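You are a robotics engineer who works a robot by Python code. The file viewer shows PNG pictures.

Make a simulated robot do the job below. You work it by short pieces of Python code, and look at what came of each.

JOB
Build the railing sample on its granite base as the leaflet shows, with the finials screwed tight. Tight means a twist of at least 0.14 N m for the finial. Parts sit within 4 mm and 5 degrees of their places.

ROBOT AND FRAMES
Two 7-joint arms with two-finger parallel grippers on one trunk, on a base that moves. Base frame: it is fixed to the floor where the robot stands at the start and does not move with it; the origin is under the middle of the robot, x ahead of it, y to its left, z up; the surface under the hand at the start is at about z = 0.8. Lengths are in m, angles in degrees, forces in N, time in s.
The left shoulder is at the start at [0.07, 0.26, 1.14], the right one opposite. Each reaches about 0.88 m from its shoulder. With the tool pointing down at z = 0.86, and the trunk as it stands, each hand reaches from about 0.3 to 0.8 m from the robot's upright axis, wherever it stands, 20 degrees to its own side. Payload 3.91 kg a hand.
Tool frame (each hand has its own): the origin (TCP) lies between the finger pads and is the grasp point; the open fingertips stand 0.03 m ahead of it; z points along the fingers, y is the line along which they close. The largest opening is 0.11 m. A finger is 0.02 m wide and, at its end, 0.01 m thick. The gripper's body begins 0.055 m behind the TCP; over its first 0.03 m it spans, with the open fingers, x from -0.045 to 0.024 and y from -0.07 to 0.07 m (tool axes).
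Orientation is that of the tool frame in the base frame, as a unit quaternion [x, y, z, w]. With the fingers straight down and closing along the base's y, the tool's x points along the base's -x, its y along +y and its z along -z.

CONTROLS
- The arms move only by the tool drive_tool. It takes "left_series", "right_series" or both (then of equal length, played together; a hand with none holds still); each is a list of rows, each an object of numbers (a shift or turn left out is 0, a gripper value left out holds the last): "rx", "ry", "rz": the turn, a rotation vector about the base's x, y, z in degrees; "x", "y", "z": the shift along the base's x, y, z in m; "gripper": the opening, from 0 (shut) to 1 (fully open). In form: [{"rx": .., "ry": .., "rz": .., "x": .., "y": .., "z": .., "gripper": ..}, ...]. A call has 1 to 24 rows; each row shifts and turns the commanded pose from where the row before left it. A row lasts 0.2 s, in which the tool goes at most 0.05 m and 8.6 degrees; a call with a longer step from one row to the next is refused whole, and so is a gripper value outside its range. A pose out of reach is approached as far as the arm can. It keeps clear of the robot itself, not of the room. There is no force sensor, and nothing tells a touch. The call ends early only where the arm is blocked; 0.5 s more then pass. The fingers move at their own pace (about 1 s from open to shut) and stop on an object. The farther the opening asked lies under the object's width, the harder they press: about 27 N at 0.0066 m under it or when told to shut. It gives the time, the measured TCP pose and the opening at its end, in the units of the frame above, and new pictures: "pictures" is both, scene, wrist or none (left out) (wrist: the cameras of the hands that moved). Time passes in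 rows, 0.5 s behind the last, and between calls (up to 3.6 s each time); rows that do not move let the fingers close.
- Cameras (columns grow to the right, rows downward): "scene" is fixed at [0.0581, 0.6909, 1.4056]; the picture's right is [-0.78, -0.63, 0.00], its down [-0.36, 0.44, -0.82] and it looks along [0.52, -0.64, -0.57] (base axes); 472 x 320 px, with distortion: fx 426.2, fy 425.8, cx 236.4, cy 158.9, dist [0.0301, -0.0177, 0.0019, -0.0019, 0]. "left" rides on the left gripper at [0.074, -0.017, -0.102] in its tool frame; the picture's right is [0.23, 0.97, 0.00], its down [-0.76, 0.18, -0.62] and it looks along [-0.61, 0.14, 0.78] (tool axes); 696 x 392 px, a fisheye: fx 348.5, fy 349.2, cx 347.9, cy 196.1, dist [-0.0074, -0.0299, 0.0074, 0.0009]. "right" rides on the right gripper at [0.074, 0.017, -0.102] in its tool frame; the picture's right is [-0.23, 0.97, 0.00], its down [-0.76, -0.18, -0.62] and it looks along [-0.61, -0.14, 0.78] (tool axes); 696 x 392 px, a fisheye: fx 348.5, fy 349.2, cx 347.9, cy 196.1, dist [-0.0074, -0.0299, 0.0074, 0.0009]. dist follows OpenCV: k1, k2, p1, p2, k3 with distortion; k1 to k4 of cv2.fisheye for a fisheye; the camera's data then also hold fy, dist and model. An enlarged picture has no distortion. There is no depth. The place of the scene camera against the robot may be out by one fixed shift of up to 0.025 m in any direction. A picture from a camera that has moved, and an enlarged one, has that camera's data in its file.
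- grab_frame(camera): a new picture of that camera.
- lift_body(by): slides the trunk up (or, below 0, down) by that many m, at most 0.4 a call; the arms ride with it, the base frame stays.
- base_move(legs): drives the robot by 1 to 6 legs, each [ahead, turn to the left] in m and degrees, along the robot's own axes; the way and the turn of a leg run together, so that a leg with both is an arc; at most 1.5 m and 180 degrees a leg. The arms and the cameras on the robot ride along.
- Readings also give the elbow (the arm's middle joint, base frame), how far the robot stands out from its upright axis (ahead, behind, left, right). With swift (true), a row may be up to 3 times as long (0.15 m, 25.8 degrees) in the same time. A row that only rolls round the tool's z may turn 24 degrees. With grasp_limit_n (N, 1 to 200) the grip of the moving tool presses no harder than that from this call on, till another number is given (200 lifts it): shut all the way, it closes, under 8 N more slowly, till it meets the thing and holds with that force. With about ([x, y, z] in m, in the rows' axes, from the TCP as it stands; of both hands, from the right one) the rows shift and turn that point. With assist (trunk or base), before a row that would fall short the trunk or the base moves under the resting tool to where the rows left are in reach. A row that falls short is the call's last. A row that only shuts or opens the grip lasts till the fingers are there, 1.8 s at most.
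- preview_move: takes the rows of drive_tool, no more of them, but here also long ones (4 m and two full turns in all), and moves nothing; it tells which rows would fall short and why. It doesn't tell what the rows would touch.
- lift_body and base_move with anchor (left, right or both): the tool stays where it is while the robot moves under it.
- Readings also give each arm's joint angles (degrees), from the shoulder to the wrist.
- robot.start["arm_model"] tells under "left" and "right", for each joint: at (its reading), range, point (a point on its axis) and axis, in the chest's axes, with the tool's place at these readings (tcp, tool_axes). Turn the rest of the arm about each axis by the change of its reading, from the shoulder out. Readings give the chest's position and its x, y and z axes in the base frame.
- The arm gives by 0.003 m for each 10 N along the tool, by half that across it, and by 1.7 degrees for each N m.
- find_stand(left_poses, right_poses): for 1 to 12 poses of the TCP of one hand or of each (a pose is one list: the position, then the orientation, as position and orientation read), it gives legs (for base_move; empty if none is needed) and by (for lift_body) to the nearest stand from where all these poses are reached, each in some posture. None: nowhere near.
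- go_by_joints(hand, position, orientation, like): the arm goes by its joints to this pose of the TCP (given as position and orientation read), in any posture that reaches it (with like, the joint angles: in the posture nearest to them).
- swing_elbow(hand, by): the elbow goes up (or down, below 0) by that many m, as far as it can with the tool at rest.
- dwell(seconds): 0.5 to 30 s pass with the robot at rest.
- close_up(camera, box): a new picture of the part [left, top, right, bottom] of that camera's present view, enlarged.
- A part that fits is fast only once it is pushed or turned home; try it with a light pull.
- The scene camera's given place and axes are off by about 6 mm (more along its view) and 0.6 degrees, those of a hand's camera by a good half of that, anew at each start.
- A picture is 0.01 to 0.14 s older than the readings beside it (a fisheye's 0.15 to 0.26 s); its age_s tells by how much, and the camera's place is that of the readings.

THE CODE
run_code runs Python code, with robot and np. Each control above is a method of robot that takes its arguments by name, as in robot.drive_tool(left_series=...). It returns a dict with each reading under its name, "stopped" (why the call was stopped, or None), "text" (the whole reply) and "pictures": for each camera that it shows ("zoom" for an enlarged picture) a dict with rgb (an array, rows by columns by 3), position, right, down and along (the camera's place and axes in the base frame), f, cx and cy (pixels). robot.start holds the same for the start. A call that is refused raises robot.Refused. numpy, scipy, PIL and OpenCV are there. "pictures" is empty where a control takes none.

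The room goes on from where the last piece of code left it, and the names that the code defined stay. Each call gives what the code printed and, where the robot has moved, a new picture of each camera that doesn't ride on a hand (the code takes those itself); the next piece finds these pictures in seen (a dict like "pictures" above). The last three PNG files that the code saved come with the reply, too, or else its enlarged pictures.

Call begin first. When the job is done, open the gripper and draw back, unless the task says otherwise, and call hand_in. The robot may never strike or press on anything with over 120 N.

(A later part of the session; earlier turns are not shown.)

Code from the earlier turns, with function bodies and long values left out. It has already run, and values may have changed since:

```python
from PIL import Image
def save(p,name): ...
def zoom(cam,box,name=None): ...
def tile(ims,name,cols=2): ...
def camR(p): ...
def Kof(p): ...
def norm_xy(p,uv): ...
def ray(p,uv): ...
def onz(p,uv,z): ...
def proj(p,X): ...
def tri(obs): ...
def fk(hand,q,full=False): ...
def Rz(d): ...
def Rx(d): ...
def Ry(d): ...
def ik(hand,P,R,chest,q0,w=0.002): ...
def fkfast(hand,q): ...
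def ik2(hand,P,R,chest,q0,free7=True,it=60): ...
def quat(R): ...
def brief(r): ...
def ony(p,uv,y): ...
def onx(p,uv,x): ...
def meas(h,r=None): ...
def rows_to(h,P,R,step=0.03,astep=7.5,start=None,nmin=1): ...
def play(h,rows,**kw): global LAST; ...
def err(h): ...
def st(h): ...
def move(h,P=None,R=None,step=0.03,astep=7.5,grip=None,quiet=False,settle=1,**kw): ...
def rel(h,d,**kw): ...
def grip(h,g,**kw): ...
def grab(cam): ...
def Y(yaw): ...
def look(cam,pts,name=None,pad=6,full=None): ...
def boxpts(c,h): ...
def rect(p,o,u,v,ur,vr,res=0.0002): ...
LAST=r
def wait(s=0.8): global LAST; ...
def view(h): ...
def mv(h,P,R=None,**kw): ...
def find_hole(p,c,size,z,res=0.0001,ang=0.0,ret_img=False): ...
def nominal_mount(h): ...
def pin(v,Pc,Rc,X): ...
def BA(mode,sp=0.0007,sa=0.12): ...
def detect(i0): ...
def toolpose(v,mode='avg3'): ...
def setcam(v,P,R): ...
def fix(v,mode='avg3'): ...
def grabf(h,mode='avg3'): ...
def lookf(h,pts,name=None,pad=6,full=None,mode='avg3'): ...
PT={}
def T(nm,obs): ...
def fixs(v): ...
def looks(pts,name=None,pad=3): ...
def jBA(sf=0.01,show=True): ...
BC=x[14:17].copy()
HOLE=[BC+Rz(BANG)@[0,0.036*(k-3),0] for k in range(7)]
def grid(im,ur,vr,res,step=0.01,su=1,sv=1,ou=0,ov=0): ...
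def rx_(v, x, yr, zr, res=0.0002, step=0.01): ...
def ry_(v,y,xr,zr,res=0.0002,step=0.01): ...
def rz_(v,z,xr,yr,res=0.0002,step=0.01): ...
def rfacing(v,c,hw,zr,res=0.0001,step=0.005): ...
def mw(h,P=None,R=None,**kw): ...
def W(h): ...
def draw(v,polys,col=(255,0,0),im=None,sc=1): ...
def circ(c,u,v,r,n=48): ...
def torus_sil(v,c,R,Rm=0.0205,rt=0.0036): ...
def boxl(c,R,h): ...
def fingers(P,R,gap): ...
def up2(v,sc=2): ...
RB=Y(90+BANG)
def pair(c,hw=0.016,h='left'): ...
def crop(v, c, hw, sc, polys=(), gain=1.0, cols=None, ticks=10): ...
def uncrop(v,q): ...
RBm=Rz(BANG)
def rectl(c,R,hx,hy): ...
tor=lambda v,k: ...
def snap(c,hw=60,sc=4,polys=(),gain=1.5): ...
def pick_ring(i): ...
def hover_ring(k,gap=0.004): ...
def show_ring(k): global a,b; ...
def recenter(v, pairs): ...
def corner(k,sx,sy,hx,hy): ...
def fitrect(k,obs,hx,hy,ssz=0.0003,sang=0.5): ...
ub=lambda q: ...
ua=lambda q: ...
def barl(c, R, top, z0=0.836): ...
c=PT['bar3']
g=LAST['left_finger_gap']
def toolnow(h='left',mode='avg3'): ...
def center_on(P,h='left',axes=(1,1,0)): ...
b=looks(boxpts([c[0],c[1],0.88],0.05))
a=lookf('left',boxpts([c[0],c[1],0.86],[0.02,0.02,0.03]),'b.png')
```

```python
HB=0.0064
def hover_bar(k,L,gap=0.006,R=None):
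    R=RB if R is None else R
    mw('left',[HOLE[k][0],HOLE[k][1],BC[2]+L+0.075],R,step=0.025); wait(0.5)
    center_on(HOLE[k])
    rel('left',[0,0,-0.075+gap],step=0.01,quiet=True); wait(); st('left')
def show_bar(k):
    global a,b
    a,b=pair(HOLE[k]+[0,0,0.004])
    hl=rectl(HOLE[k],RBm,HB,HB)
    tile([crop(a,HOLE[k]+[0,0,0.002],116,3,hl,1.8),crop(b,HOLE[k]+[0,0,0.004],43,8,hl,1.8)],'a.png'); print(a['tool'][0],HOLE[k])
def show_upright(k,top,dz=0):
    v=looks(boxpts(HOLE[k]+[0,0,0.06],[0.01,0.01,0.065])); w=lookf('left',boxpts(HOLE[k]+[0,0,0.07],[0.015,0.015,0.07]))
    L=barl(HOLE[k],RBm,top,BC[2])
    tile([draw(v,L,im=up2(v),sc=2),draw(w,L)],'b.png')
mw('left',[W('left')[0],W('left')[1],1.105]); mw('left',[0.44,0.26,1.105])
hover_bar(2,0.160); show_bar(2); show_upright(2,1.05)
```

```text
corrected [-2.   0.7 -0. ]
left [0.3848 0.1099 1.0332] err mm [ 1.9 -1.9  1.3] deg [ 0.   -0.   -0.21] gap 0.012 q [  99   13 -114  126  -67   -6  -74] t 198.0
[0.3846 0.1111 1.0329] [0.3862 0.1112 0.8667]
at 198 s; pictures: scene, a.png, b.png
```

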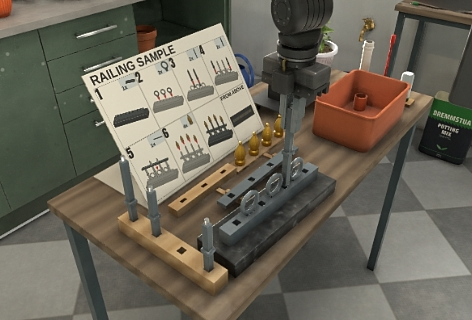

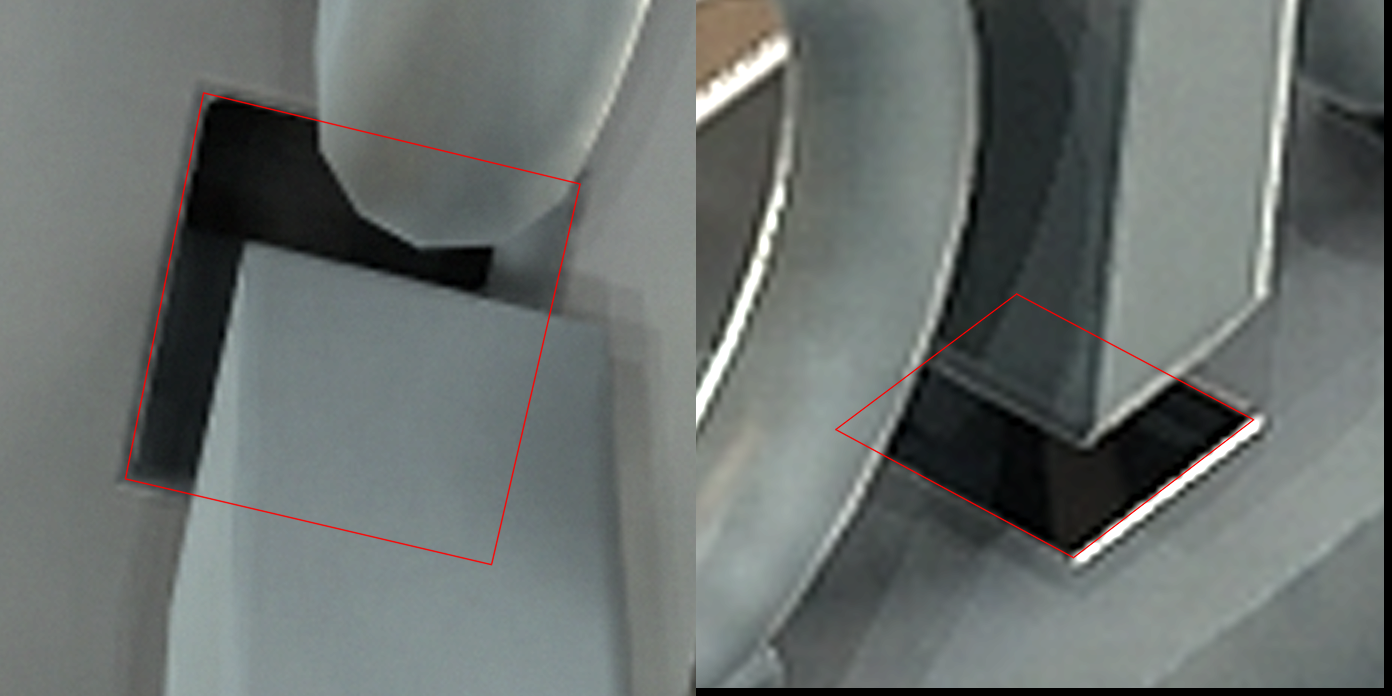

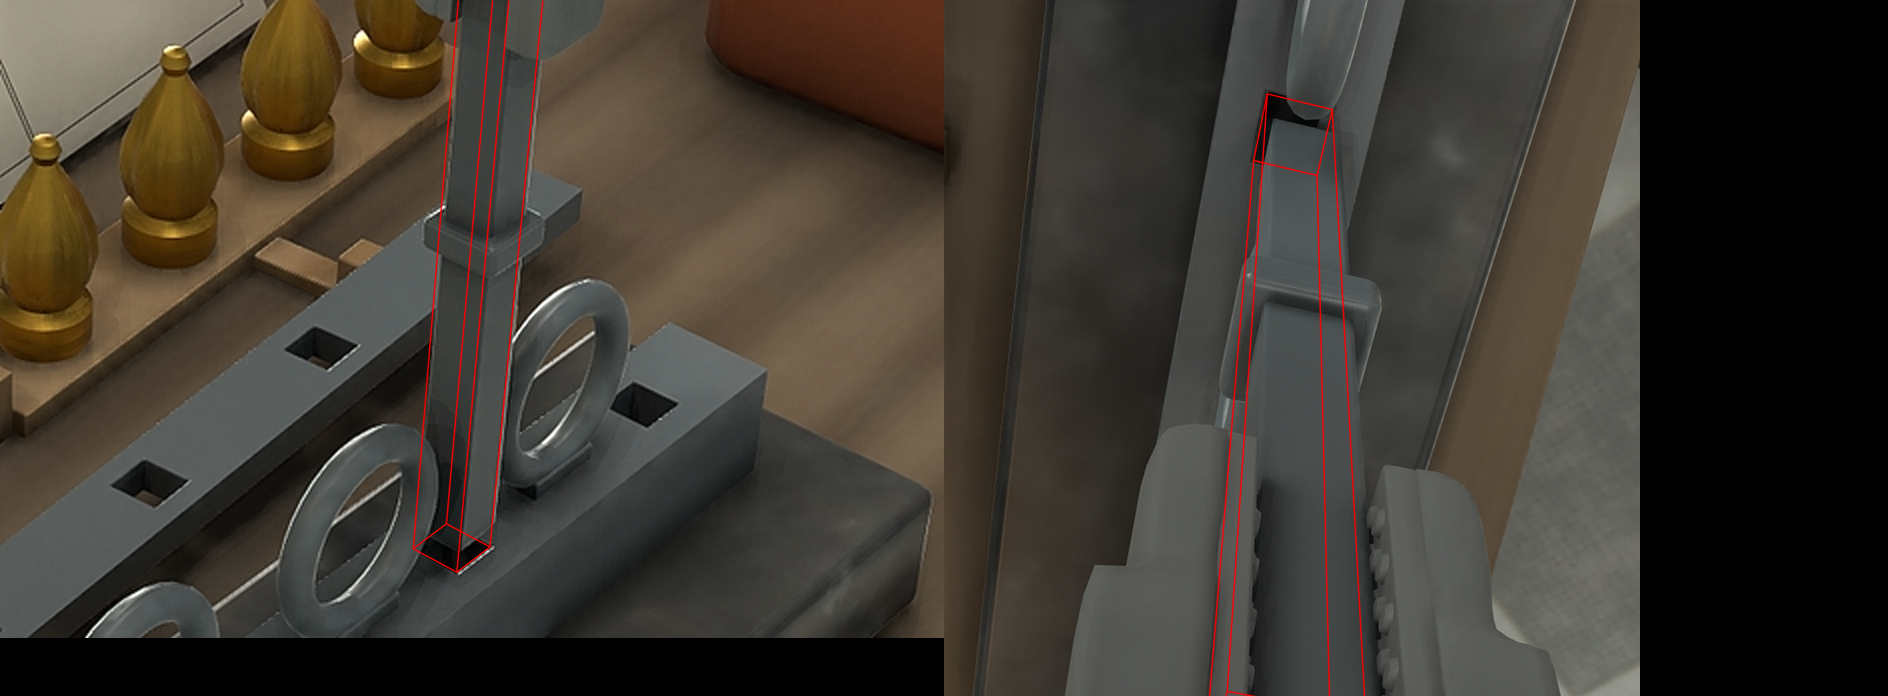

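```python
def align(k,ha,hb,pa,pb,hx=0.006,hy=0.006,H=(HB,HB)):
    if ha: print('a shift',recenter(a,[(corner(k,*s,*H),ua(q)) for s,q in ha]))
    if hb: print('b shift',recenter(b,[(corner(k,*s,*H),ub(q)) for s,q in hb]))
    return fitrect(k,[(a,s,ua(q)) for s,q in pa]+[(b,s,ub(q)) for s,q in pb],hx,hy,ssz=0.0001)
off=align(2,[((1,-1),(202,88)),((1,1),(122,485))],[((-1,1),(1074,562)),((-1,-1),(1260,422))],[((1,-1),(245,241)),((-1,-1),(608,326))],[((-1,1),(1087,447)),((-1,-1),(1266,297))])
rel('left',[-off[0],-off[1],-off[2]+0.0018],quiet=True,step=0.002); wait(); st('left'); show_bar(2)
```

```text
a shift [-0.0619 -0.0459 -0.0165]
b shift [0.2026 0.011  0.1132]
offset mm [-1.5   1.93  8.29] size [11.98 12.69] yaw 0.14 res [-0.01  0.02 -0.14  0.02  0.08 -0.27  0.09  0.29]
left [0.3876 0.1083 1.0266] err mm [ 3.2 -1.6  1.2] deg [ 0.17  0.16 -0.21] gap 0.012 q [  98   12 -115  124  -67   -6  -75] t 199.9
[0.387  0.1089 1.0263] [0.3862 0.1112 0.8667]
at 200 s; pictures: scene, a.png
```

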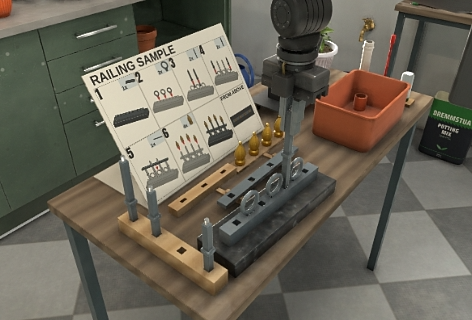

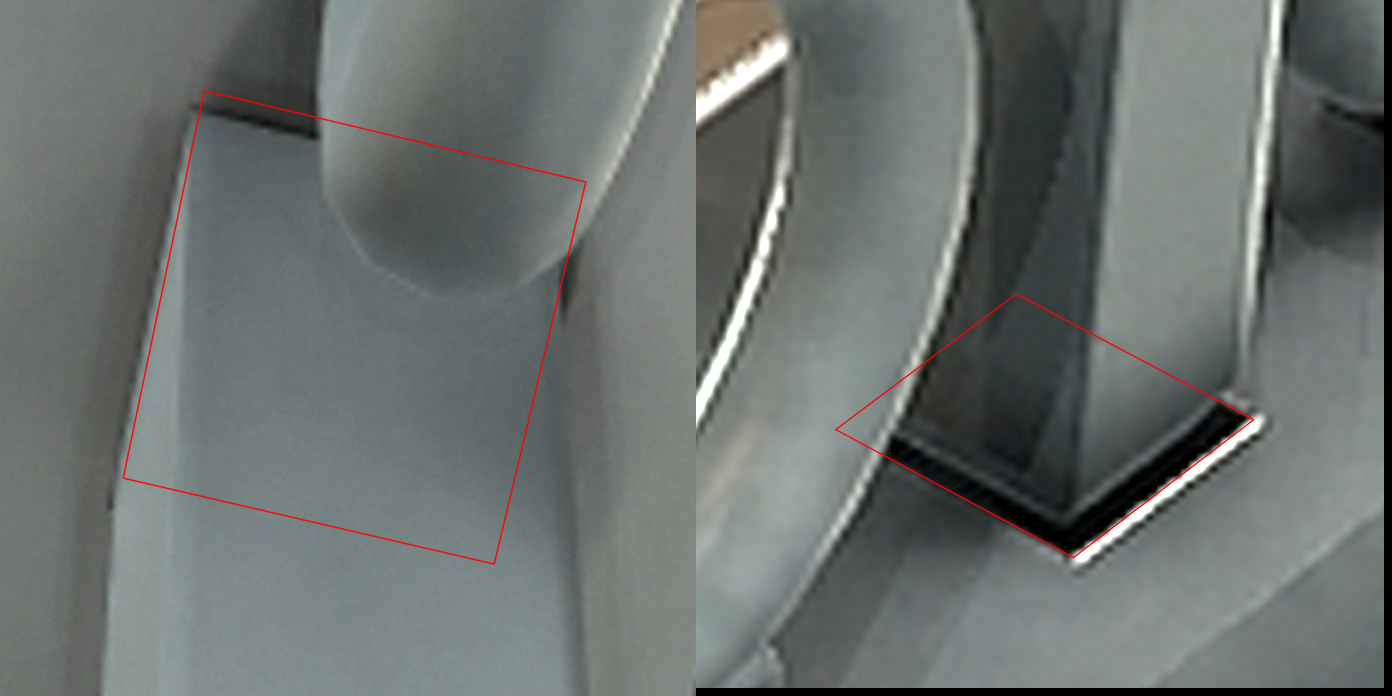

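```python
off=align(2,[((1,-1),(191,101))],[((-1,1),(1074,560)),((-1,-1),(1257,421))],[((1,-1),(194,112))],[((-1,1),(1067,516)),((-1,-1),(1243,378))])
def feed(total,first=0.005,thr=2.4,h='left'):
    z0=err(h)[0][2]
    rel(h,[0,0,-first],step=0.001,quiet=True); wait(0.5); st(h); done=first
    while err(h)[0][2]-0.6<thr and done<total-1e-6:
        s=min(0.003,total-done); rel(h,[0,0,-s],step=0.0015,quiet=True); done+=s; st(h)
    print('fed',round(done*1000,1)); return done
rel('left',[-off[0],-off[1],0],quiet=True)
d=feed(0.034)
show_upright(2,1.025)
```

```text
a shift [-0.3572 -0.3748 -0.0983]
b shift [0.1241 0.0075 0.0686]
offset mm [ 0.43 -0.38  1.67] size [11.82 12.35] yaw -0.12 res [-0.05  0.01  0.06 -0.11 -0.01  0.12]
left [0.3857 0.1089 1.0199] err mm [ 1.8 -1.4 -0.5] deg [ 0.16 -0.17 -0.21] gap 0.012 q [  97   12 -115  124  -67   -7  -75] t 202.2
left [0.3861 0.1095 1.018 ] err mm [ 2.2 -0.8  0.6] deg [ 0.   -0.   -0.21] gap 0.012 q [  97   12 -115  124  -67   -7  -75] t 202.9
left [0.3854 0.1094 1.0141] err mm [ 1.5 -0.9 -0.3] deg [ 0.   -0.   -0.21] gap 0.012 q [  96   12 -115  124  -66   -8  -76] t 203.7
left [0.3864 0.1095 1.0103] err mm [ 2.5 -0.8 -1.1] deg [ 0.24 -0.09 -0.21] gap 0.012 q [  96   12 -116  123  -67   -8  -76] t 204.7
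left [0.3868 0.1095 1.0081] err mm [ 2.9 -0.8 -0.3] deg [ 0.   -0.   -0.21] gap 0.012 q [  96   12 -116  123  -66   -8  -76] t 205.8
left [0.3859 0.1091 1.0043] err mm [ 2.  -1.2 -1.1] deg [ 0.   -0.   -0.21] gap 0.012 q [  95   12 -116  123  -66   -9  -76] t 206.6
left [0.3868 0.1093 1.0021] err mm [ 2.9 -1.  -0.3] deg [ 0.16 -0.01 -0.21] gap 0.012 q [  95   12 -116  123  -66   -9  -76] t 207.3
left [0.3865 0.109  1.0002] err mm [ 2.6 -1.3  0.8] deg [ 0.   -0.   -0.21] gap 0.012 q [  95   12 -116  122  -66   -9  -77] t 208.0
left [0.3871 0.1089 0.998 ] err mm [ 3.2 -1.4  1.6] deg [ 0.   -0.   -0.21] gap 0.012 q [  94   12 -116  122  -66  -10  -77] t 208.7
left [0.3869 0.1087 0.9979] err mm [ 3.  -1.6  4.5] deg [ 0.   -0.   -0.21] gap 0.012 q [  94   12 -116  122  -66  -10  -77] t 209.4
fed 32.0
at 209 s; pictures: scene, b.png
```

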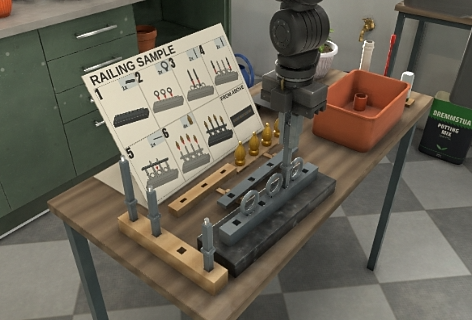

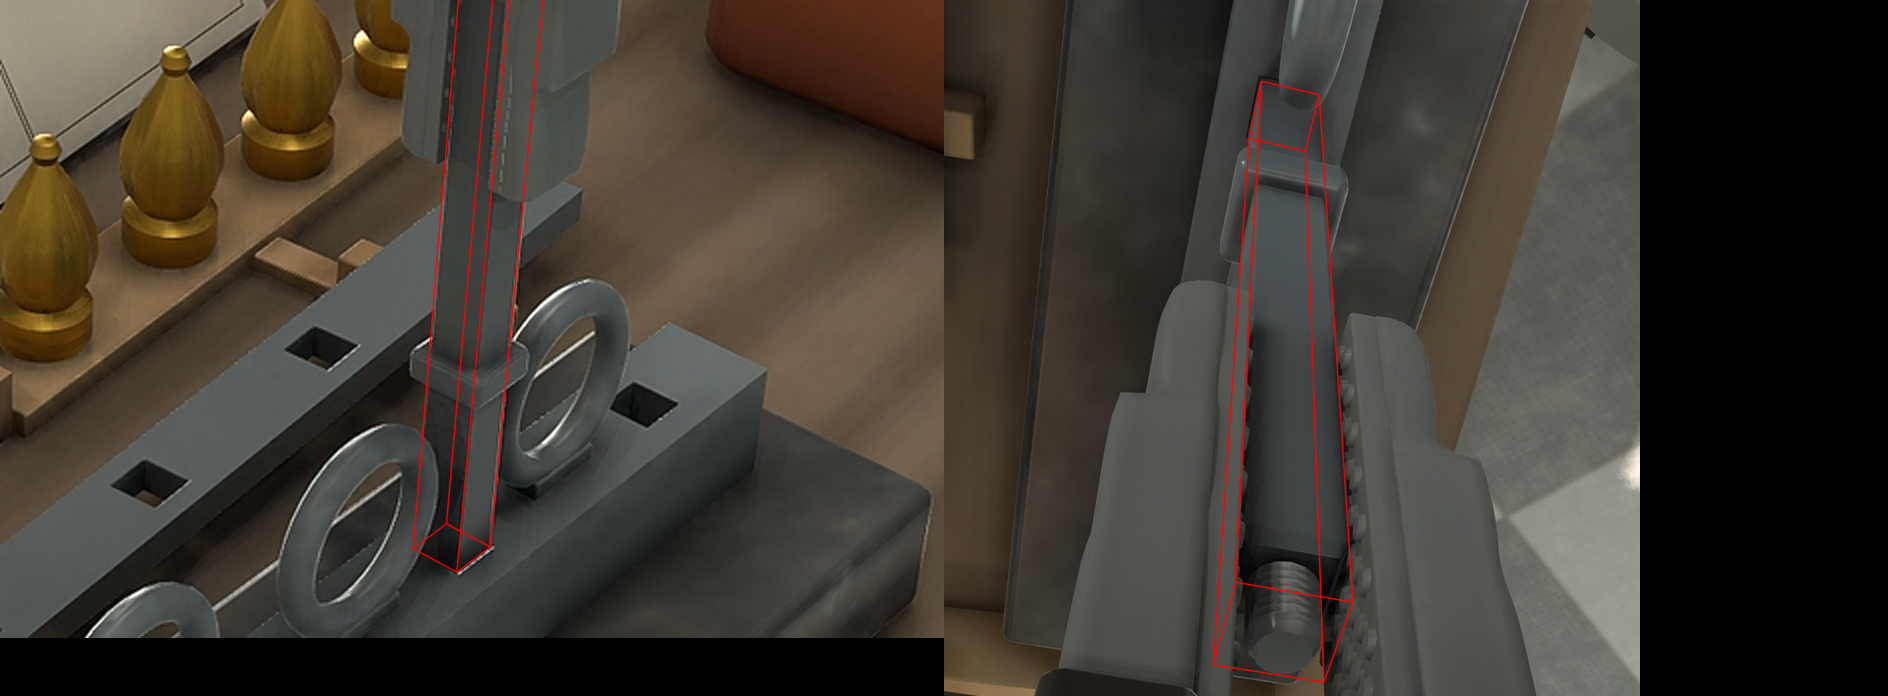

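```python
def release_bar(up=0.075):
    rel('left',[0,0,max(0,err('left')[0][2]/1000-0.001)],quiet=True); grip('left',0.30); rel('left',[0,0,up],step=0.015,quiet=True)
def goto_bar(nm,z,R=None):
    c=PT[nm]; R=Y(90) if R is None else R
    mw('left',[c[0],c[1],1.09],R,grip=0.30); mw('left',[c[0],c[1],c[2]+0.04],step=0.015); wait(0.6); center_on(c)
    rel('left',[0,0,z-c[2]-0.04],step=0.012,quiet=True); wait(0.6); center_on(c); st('left')
    a=lookf('left',boxpts([c[0],c[1],0.92],[0.025,0.02,0.06])); b=looks(boxpts([c[0],c[1],z-0.01],0.035)); g=LAST['left_finger_gap']
    tile([draw(a,barl(c,np.eye(3),c[2])),draw(b,barl(c,np.eye(3),c[2])+fingers(*a['tool'],g),im=up2(b),sc=2)],'a.png'); print(a['tool'][0],c)
release_bar(0.09); mw('left',[0.47,0.25,1.09])
goto_bar('bar1',0.962)
```

```text
left [0.3869 0.1084 0.9978] err mm [ 3.  -1.9  0.9] deg [ 0.16 -0.17 -0.21] gap 0.0327 q [  94   12 -116  122  -66  -10  -77] t 210.7
corrected [-1.   0.9 -0. ]
corrected [0.6 0.7 0. ]
left [0.5769 0.3469 0.9596] err mm [ 1.8 -1.3 -1.6] deg [ 0.08  0.24 -0.16] gap 0.0327 q [  93   34 -124   79  -59    8 -134] t 222.6
[0.5767 0.3475 0.9602] [0.5767 0.3466 0.9853]
at 223 s; pictures: scene, a.png
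```

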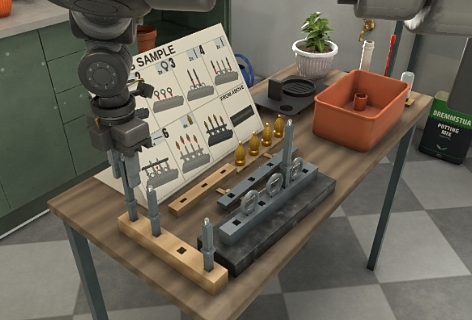

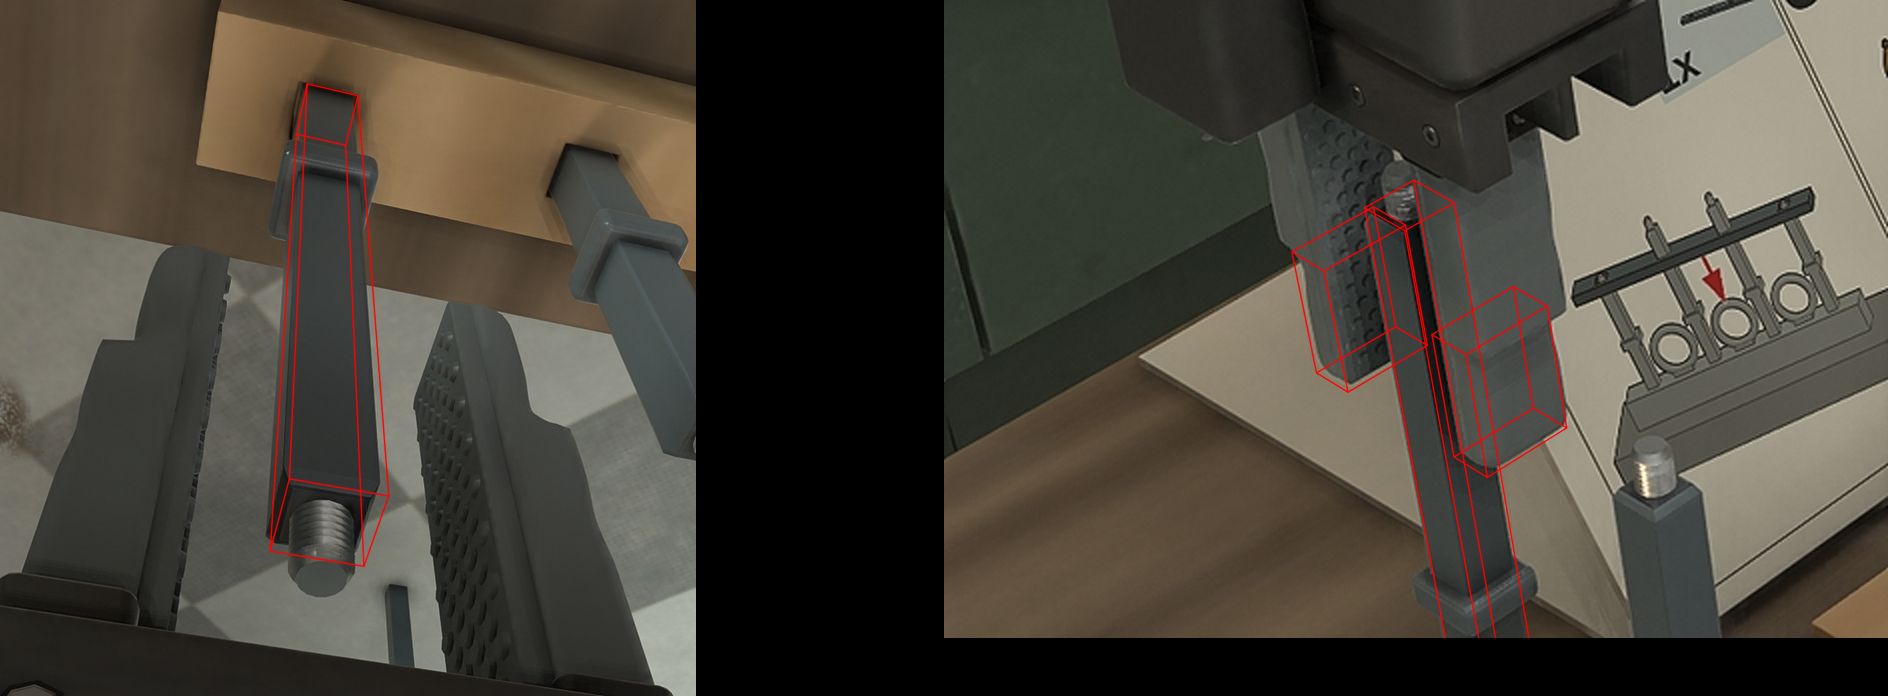

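```python
def take_bar(zc):
    grip('left',0.15); grip('left',0.0); wait(0.5)
    rel('left',[0,0,0.045],step=0.006); mw('left',[W('left')[0],W('left')[1],zc])
rel('left',[0.0007,0,0],quiet=True); take_bar(1.105); mw('left',[0.52,0.28,1.105]); mw('left',[0.44,0.21,1.105])
hover_bar(4,0.159,0.004); show_bar(4); show_upright(4,1.05)
```

```text
left [0.5773 0.347  0.9598] err mm [ 1.5 -1.2 -1.4] deg [ 0.08  0.24 -0.32] gap 0.017 q [  93   34 -124   79  -59    8 -134] t 223.8
left [0.578  0.3462 0.9612] err mm [ 2.2 -2.   0. ] deg [ 0.08  0.24 -0.32] gap 0.0118 q [  93   34 -124   79  -59    8 -134] t 224.6
left [0.5783 0.3466 1.0062] err mm [ 2.5 -1.6  0. ] deg [ 0.08  0.24 -0.32] gap 0.0118 q [  98   35 -122   83  -64   10 -132] t 227.1
corrected [-0.   0.1 -0. ]
left [0.3912 0.1819 1.0293] err mm [ 1.6 -1.2  0.4] deg [ 0.16 -0.01 -0.38] gap 0.0118 q [  99   25 -115  130  -69   -6  -83] t 236.6
[0.3908 0.1822 1.0295] [0.3909 0.183  0.8667]
at 237 s; pictures: scene, a.png, b.png
```

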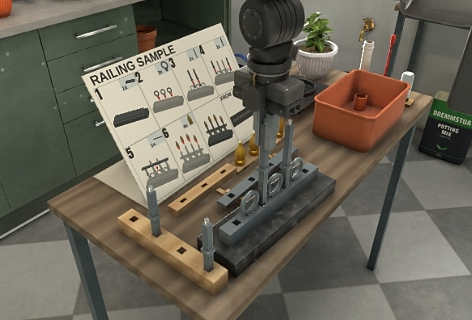

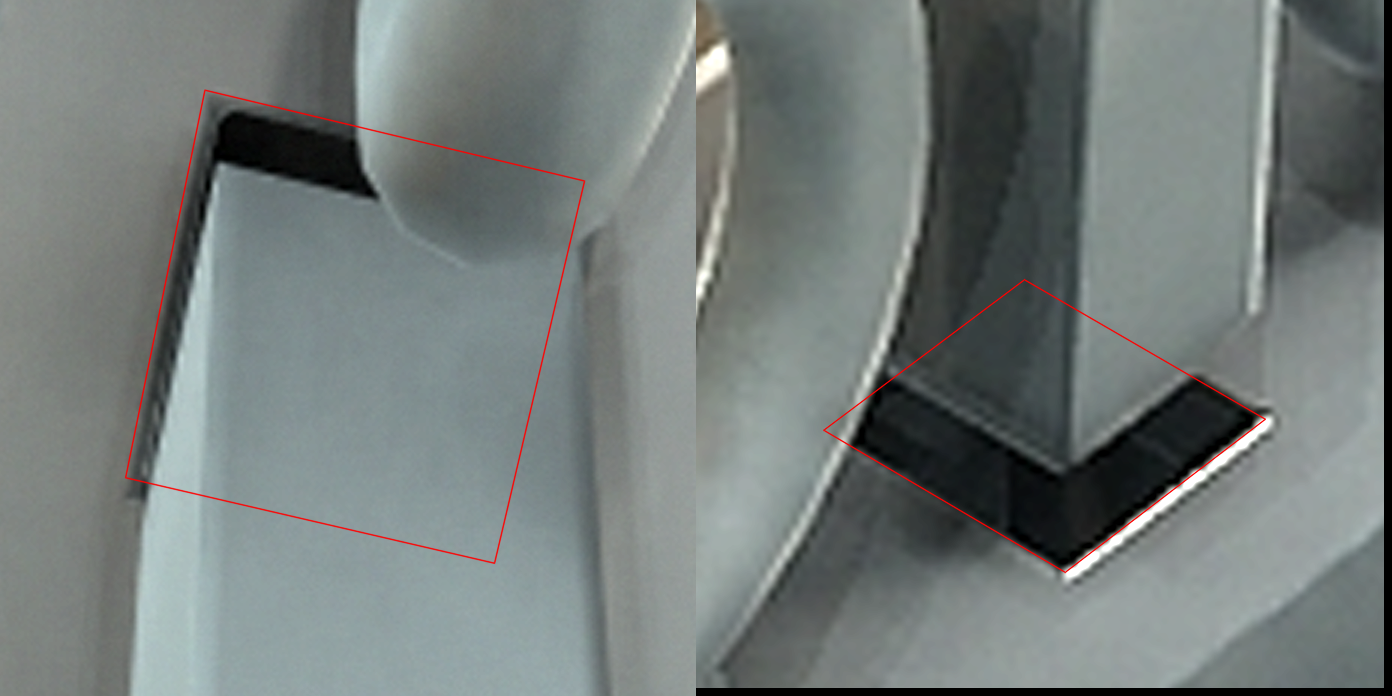

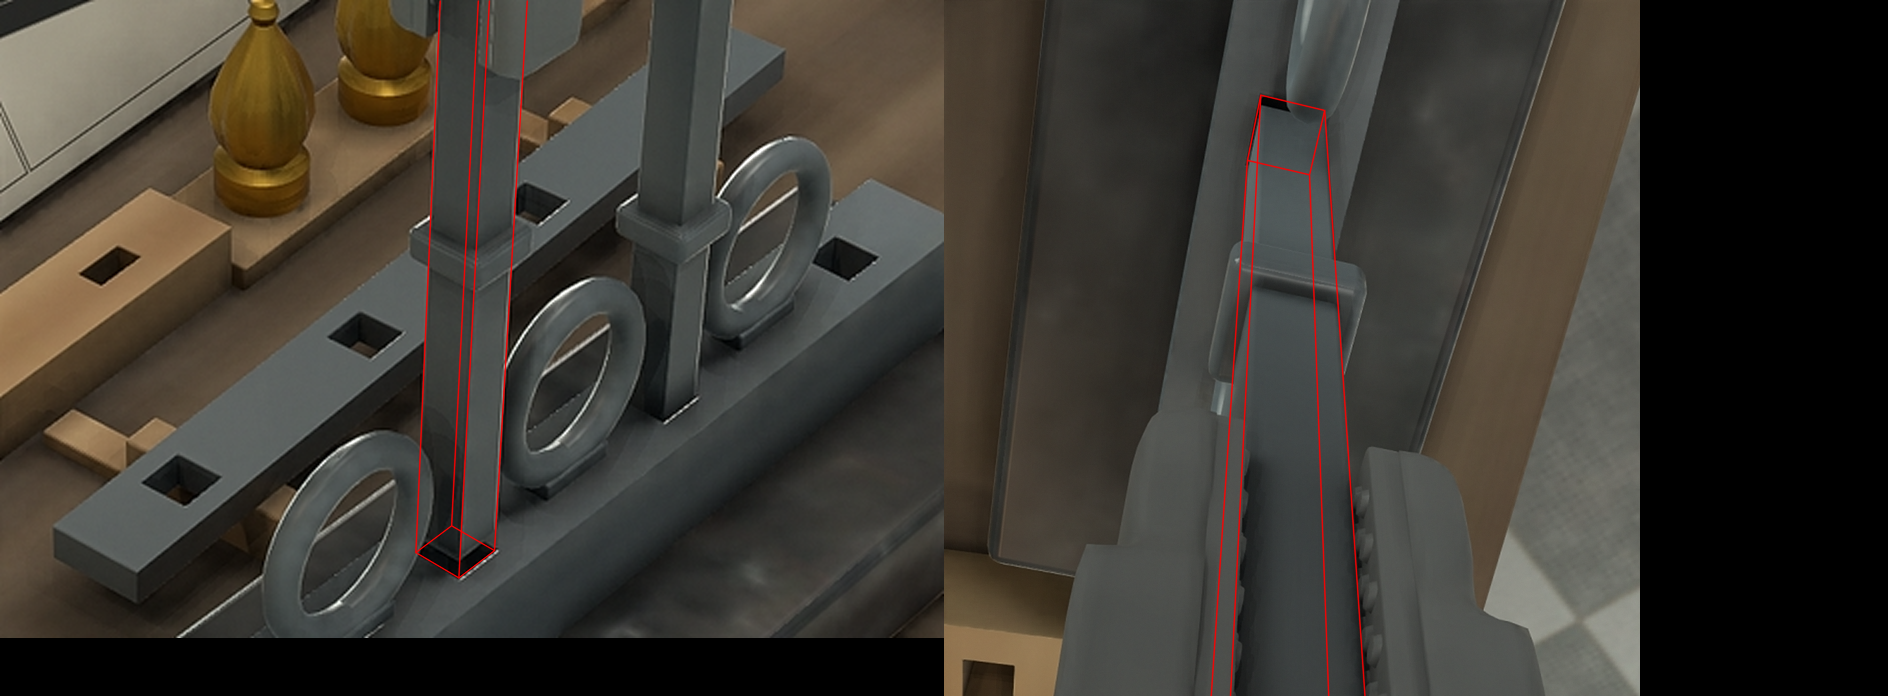

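```python
off=align(4,[((1,-1),(214,102)),((1,1),(131,497))],[((-1,1),(1065,576)),((-1,-1),(1270,418))],[((1,-1),(216,162))],[((-1,1),(1064,473)),((-1,-1),(1254,318))])
rel('left',[-off[0],-off[1],-off[2]+0.002],quiet=True); wait(0.5)
d=feed(0.034)
show_upright(4,1.022)
```

```text
a shift [ 0.3225 -0.431  -0.1418]
b shift [0.1166 0.0279 0.0458]
offset mm [ 0.23 -0.01  5.  ] size [11.83 12.28] yaw 0.27 res [-0.04  0.02 -0.01 -0.16  0.06  0.17]
left [0.3923 0.1817 1.0195] err mm [ 2.9 -1.4 -1.4] deg [ 0.16 -0.01 -0.38] gap 0.0118 q [  98   25 -115  129  -68   -8  -83] t 239.5
left [0.3912 0.1825 1.0166] err mm [ 1.8 -0.6 -1.3] deg [ 0.16 -0.01 -0.21] gap 0.0118 q [  98   25 -115  129  -68   -8  -84] t 240.3
left [0.3916 0.182  1.0133] err mm [ 2.2 -1.1 -1.6] deg [ 0.25  0.07 -0.38] gap 0.0118 q [  97   25 -116  128  -68   -8  -84] t 241.3
left [0.3914 0.1818 1.0115] err mm [ 2.  -1.3 -0.4] deg [ 0.08 -0.08 -0.38] gap 0.0118 q [  97   25 -116  128  -68   -9  -84] t 242.1
left [0.3911 0.1811 1.0094] err mm [ 1.7 -2.   0.5] deg [ 0.16 -0.01 -0.38] gap 0.0118 q [  96   25 -116  128  -68   -9  -84] t 242.9
left [0.3904 0.1826 1.006 ] err mm [ 1.  -0.5  0.1] deg [ 0.16 -0.01 -0.38] gap 0.0118 q [  96   25 -116  128  -68  -10  -84] t 243.8
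left [0.3929 0.1821 1.0035] err mm [ 3.5 -1.   0.6] deg [ 0.16 -0.01 -0.38] gap 0.0118 q [  96   25 -116  127  -68  -10  -85] t 244.5
left [0.3911 0.1816 0.9999] err mm [ 1.7 -1.5  0. ] deg [ 0.16 -0.01 -0.38] gap 0.0118 q [  95   25 -116  127  -68  -10  -85] t 245.2
left [0.3913 0.1824 0.9968] err mm [ 1.9 -0.7 -0.1] deg [ 0.17  0.16 -0.38] gap 0.0118 q [  95   25 -116  127  -68  -10  -85] t 246.0
left [0.3903 0.1812 0.9961] err mm [ 0.9 -1.9  2.2] deg [ 0.25  0.07 -0.38] gap 0.0118 q [  95   25 -116  127  -68  -11  -85] t 246.6
left [0.3902 0.1811 0.9961] err mm [ 0.8 -2.   4.2] deg [ 0.25  0.07 -0.38] gap 0.0118 q [  95   25 -116  127  -68  -11  -85] t 247.3
fed 34.0
at 247 s; pictures: scene, b.png
```

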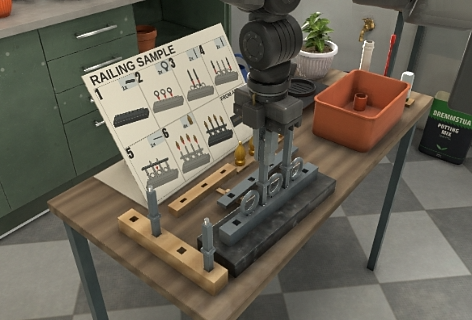

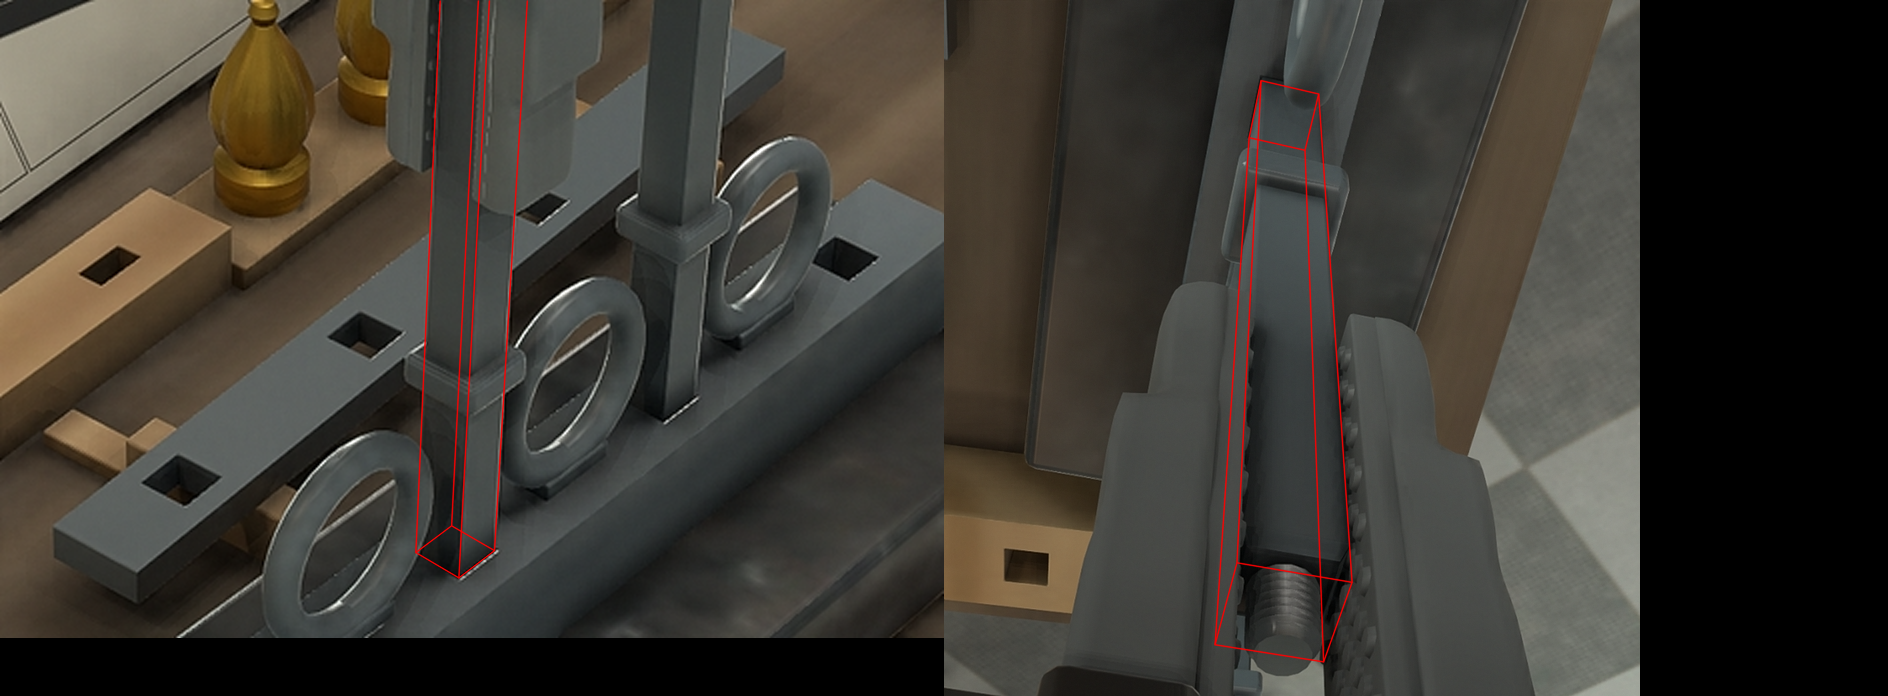

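```python
release_bar(0.09); mw('left',[0.47,0.28,1.09])
goto_bar('bar2',0.936)
```

```text
left [0.3922 0.1817 0.9952] err mm [ 2.8 -1.4  0.1] deg [-0.17 -0.16 -0.38] gap 0.0329 q [  94   25 -116  127  -68  -11  -85] t 248.4
corrected [-0.9  0.5 -0. ]
corrected [0.3 0.2 0. ]
left [0.5118 0.3467 0.9343] err mm [ 1.4 -0.5 -0.9] deg [-0.16  0.   -0.32] gap 0.0329 q [  91   41 -123   94  -58   -2 -128] t 260.1
[0.5121 0.347  0.9348] [0.5123 0.3465 0.9501]
at 260 s; pictures: scene, a.png
```

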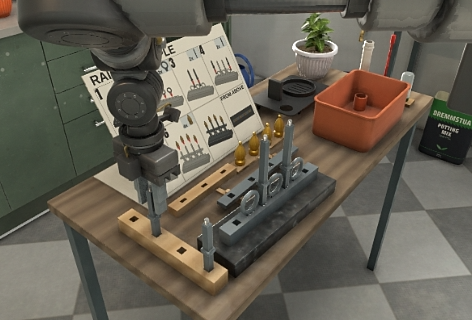

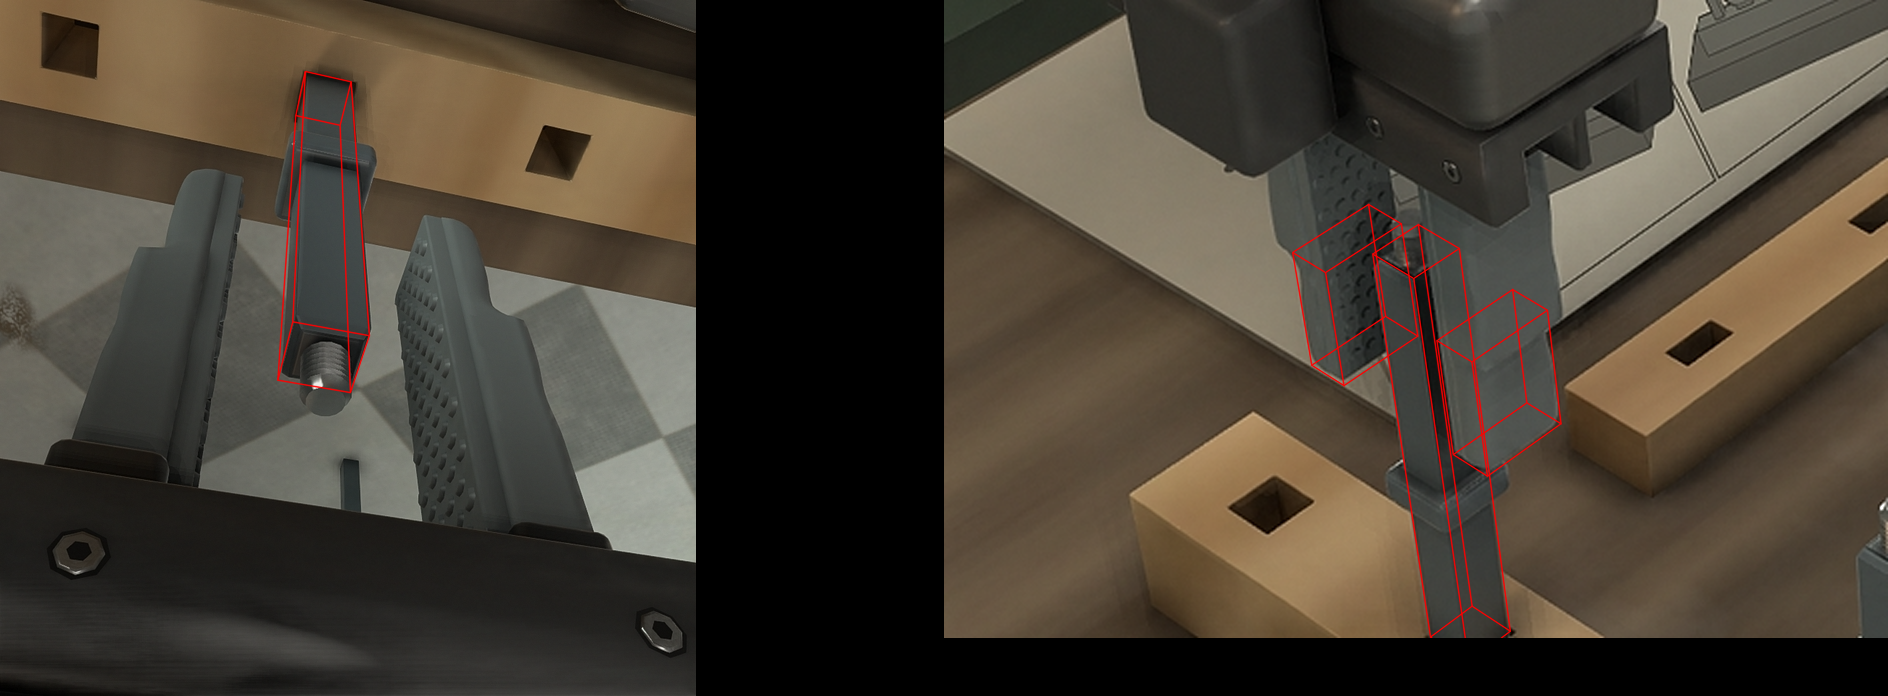

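```python
take_bar(1.08); mw('left',[0.49,0.25,1.08]); mw('left',[0.47,0.039,1.08])
hover_bar(0,0.1325,0.004); show_bar(0); show_upright(0,1.015)
```

```text
left [0.512  0.3467 0.9341] err mm [ 1.6 -0.5 -1.1] deg [-0.32  0.   -0.32] gap 0.0168 q [  90   41 -123   94  -58   -2 -128] t 260.6
left [0.5118 0.3463 0.9344] err mm [ 1.4 -0.9 -0.8] deg [-0.32  0.   -0.32] gap 0.0114 q [  91   41 -123   94  -58   -2 -128] t 261.8
left [0.5112 0.345  0.9801] err mm [ 0.8 -2.2 -0.1] deg [-0.32  0.   -0.32] gap 0.0114 q [  96   43 -121   99  -62    0 -126] t 264.5
corrected [-1.4  0.8 -0. ]
left [0.3814 0.039  1.0015] err mm [ 2.6 -1.2 -0.9] deg [ 0.16 -0.01  0.11] gap 0.0114 q [  96    1 -114  116  -66   -5  -71] t 275.8
[0.3809 0.0397 1.0021] [0.3815 0.0393 0.8667]
at 276 s; pictures: scene, a.png, b.png
```

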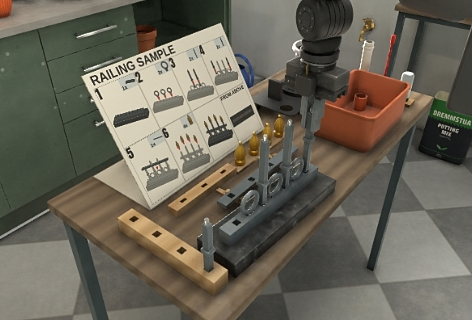

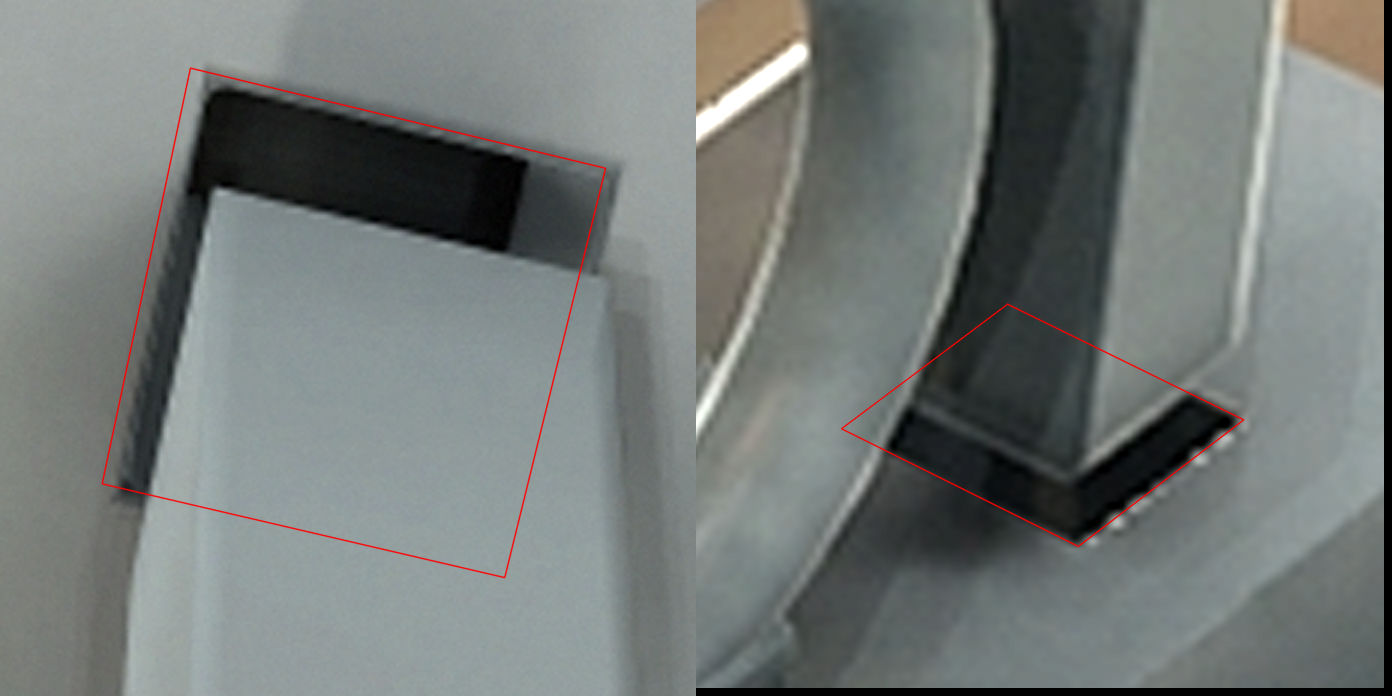

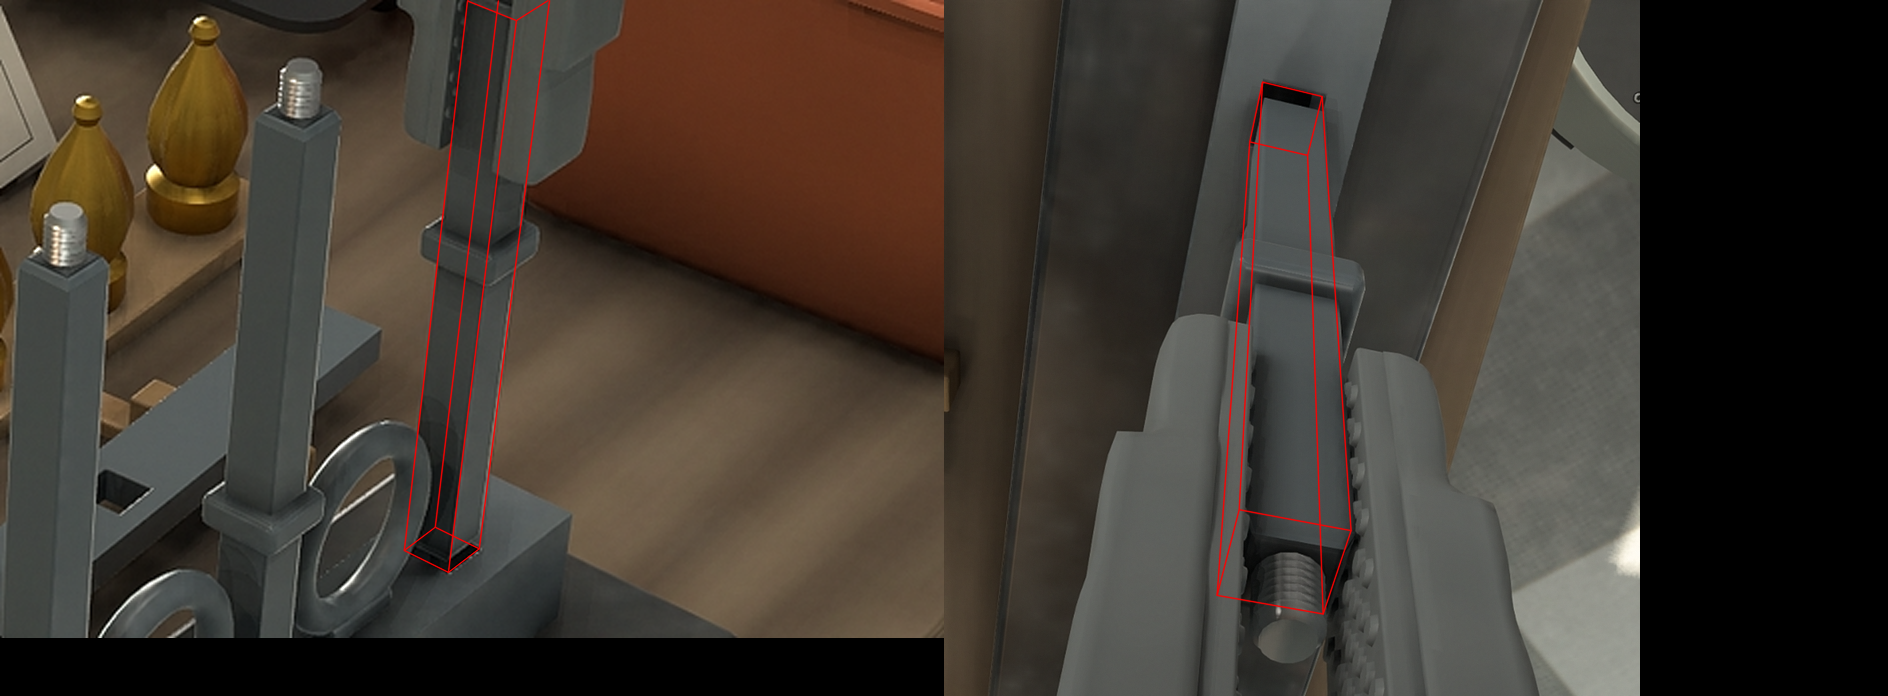

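```python
off=align(0,[((1,-1),(204,74)),((1,1),(114,498)),((-1,-1),(620,165))],[((-1,1),(1078,547)),((-1,-1),(1246,419))],[((1,-1),(214,186)),((-1,-1),(607,277))],[((-1,1),(1076,481)),((-1,-1),(1238,343))])
rel('left',[-off[0],-off[1],-off[2]+0.002],quiet=True); wait(0.5)
d=feed(0.034)
show_upright(0,0.987)
```

```text
a shift [ 0.4343 -0.0958 -0.0549]
b shift [0.0595 0.025  0.0056]
offset mm [-0.35  1.47  4.73] size [12.03 12.53] yaw 0.64 res [ 0.01  0.01  0.09 -0.03 -0.   -0.3  -0.09  0.28]
left [0.3794 0.0382 0.9947] err mm [ 0.3 -0.5  0.1] deg [ 0.16 -0.01  0.11] gap 0.0114 q [  95    1 -114  116  -66   -6  -71] t 278.9
left [0.3819 0.038  0.9894] err mm [ 2.8 -0.7 -2.2] deg [0.25 0.07 0.11] gap 0.0114 q [  95    1 -114  115  -66   -6  -72] t 279.7
left [0.3824 0.0377 0.987 ] err mm [ 3.3 -1.  -1.6] deg [ 0.32 -0.01  0.11] gap 0.0114 q [  94    1 -115  115  -66   -6  -72] t 280.4
left [0.3818 0.0382 0.9846] err mm [ 2.7 -0.5 -1. ] deg [-0.08 -0.08 -0.38] gap 0.0114 q [  94    1 -115  115  -66   -7  -72] t 281.6
left [0.3816 0.0381 0.982 ] err mm [ 2.5 -0.6 -0.6] deg [-0.01 -0.16 -0.38] gap 0.0114 q [  94    1 -115  115  -66   -7  -72] t 282.2
left [0.3813 0.0377 0.9797] err mm [ 2.2 -1.   0.1] deg [ 0.07 -0.25 -0.38] gap 0.0114 q [  93    1 -115  115  -66   -8  -73] t 282.9
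left [0.3823 0.0394 0.9775] err mm [3.2 0.7 0.9] deg [-0.16  0.01 -0.38] gap 0.0114 q [  93    1 -116  114  -65   -8  -73] t 283.6
left [0.3815 0.0391 0.9729] err mm [ 2.4  0.4 -0.7] deg [ 0.08 -0.08 -0.38] gap 0.0114 q [  92    1 -116  114  -65   -8  -73] t 284.3
left [0.38   0.0377 0.9703] err mm [ 0.9 -1.  -0.3] deg [ 0.07 -0.25 -0.38] gap 0.0114 q [  92    1 -116  114  -65   -8  -73] t 285.1
left [0.3798 0.0376 0.9699] err mm [ 0.7 -1.1  2.3] deg [-0.09 -0.24 -0.38] gap 0.0114 q [  92    0 -117  113  -64   -9  -74] t 285.7
left [0.3798 0.0375 0.9699] err mm [ 0.7 -1.2  4.3] deg [ 0.07 -0.25 -0.38] gap 0.0114 q [  92    0 -117  113  -64   -9  -74] t 286.4
fed 34.0
at 286 s; pictures: scene, b.png
```

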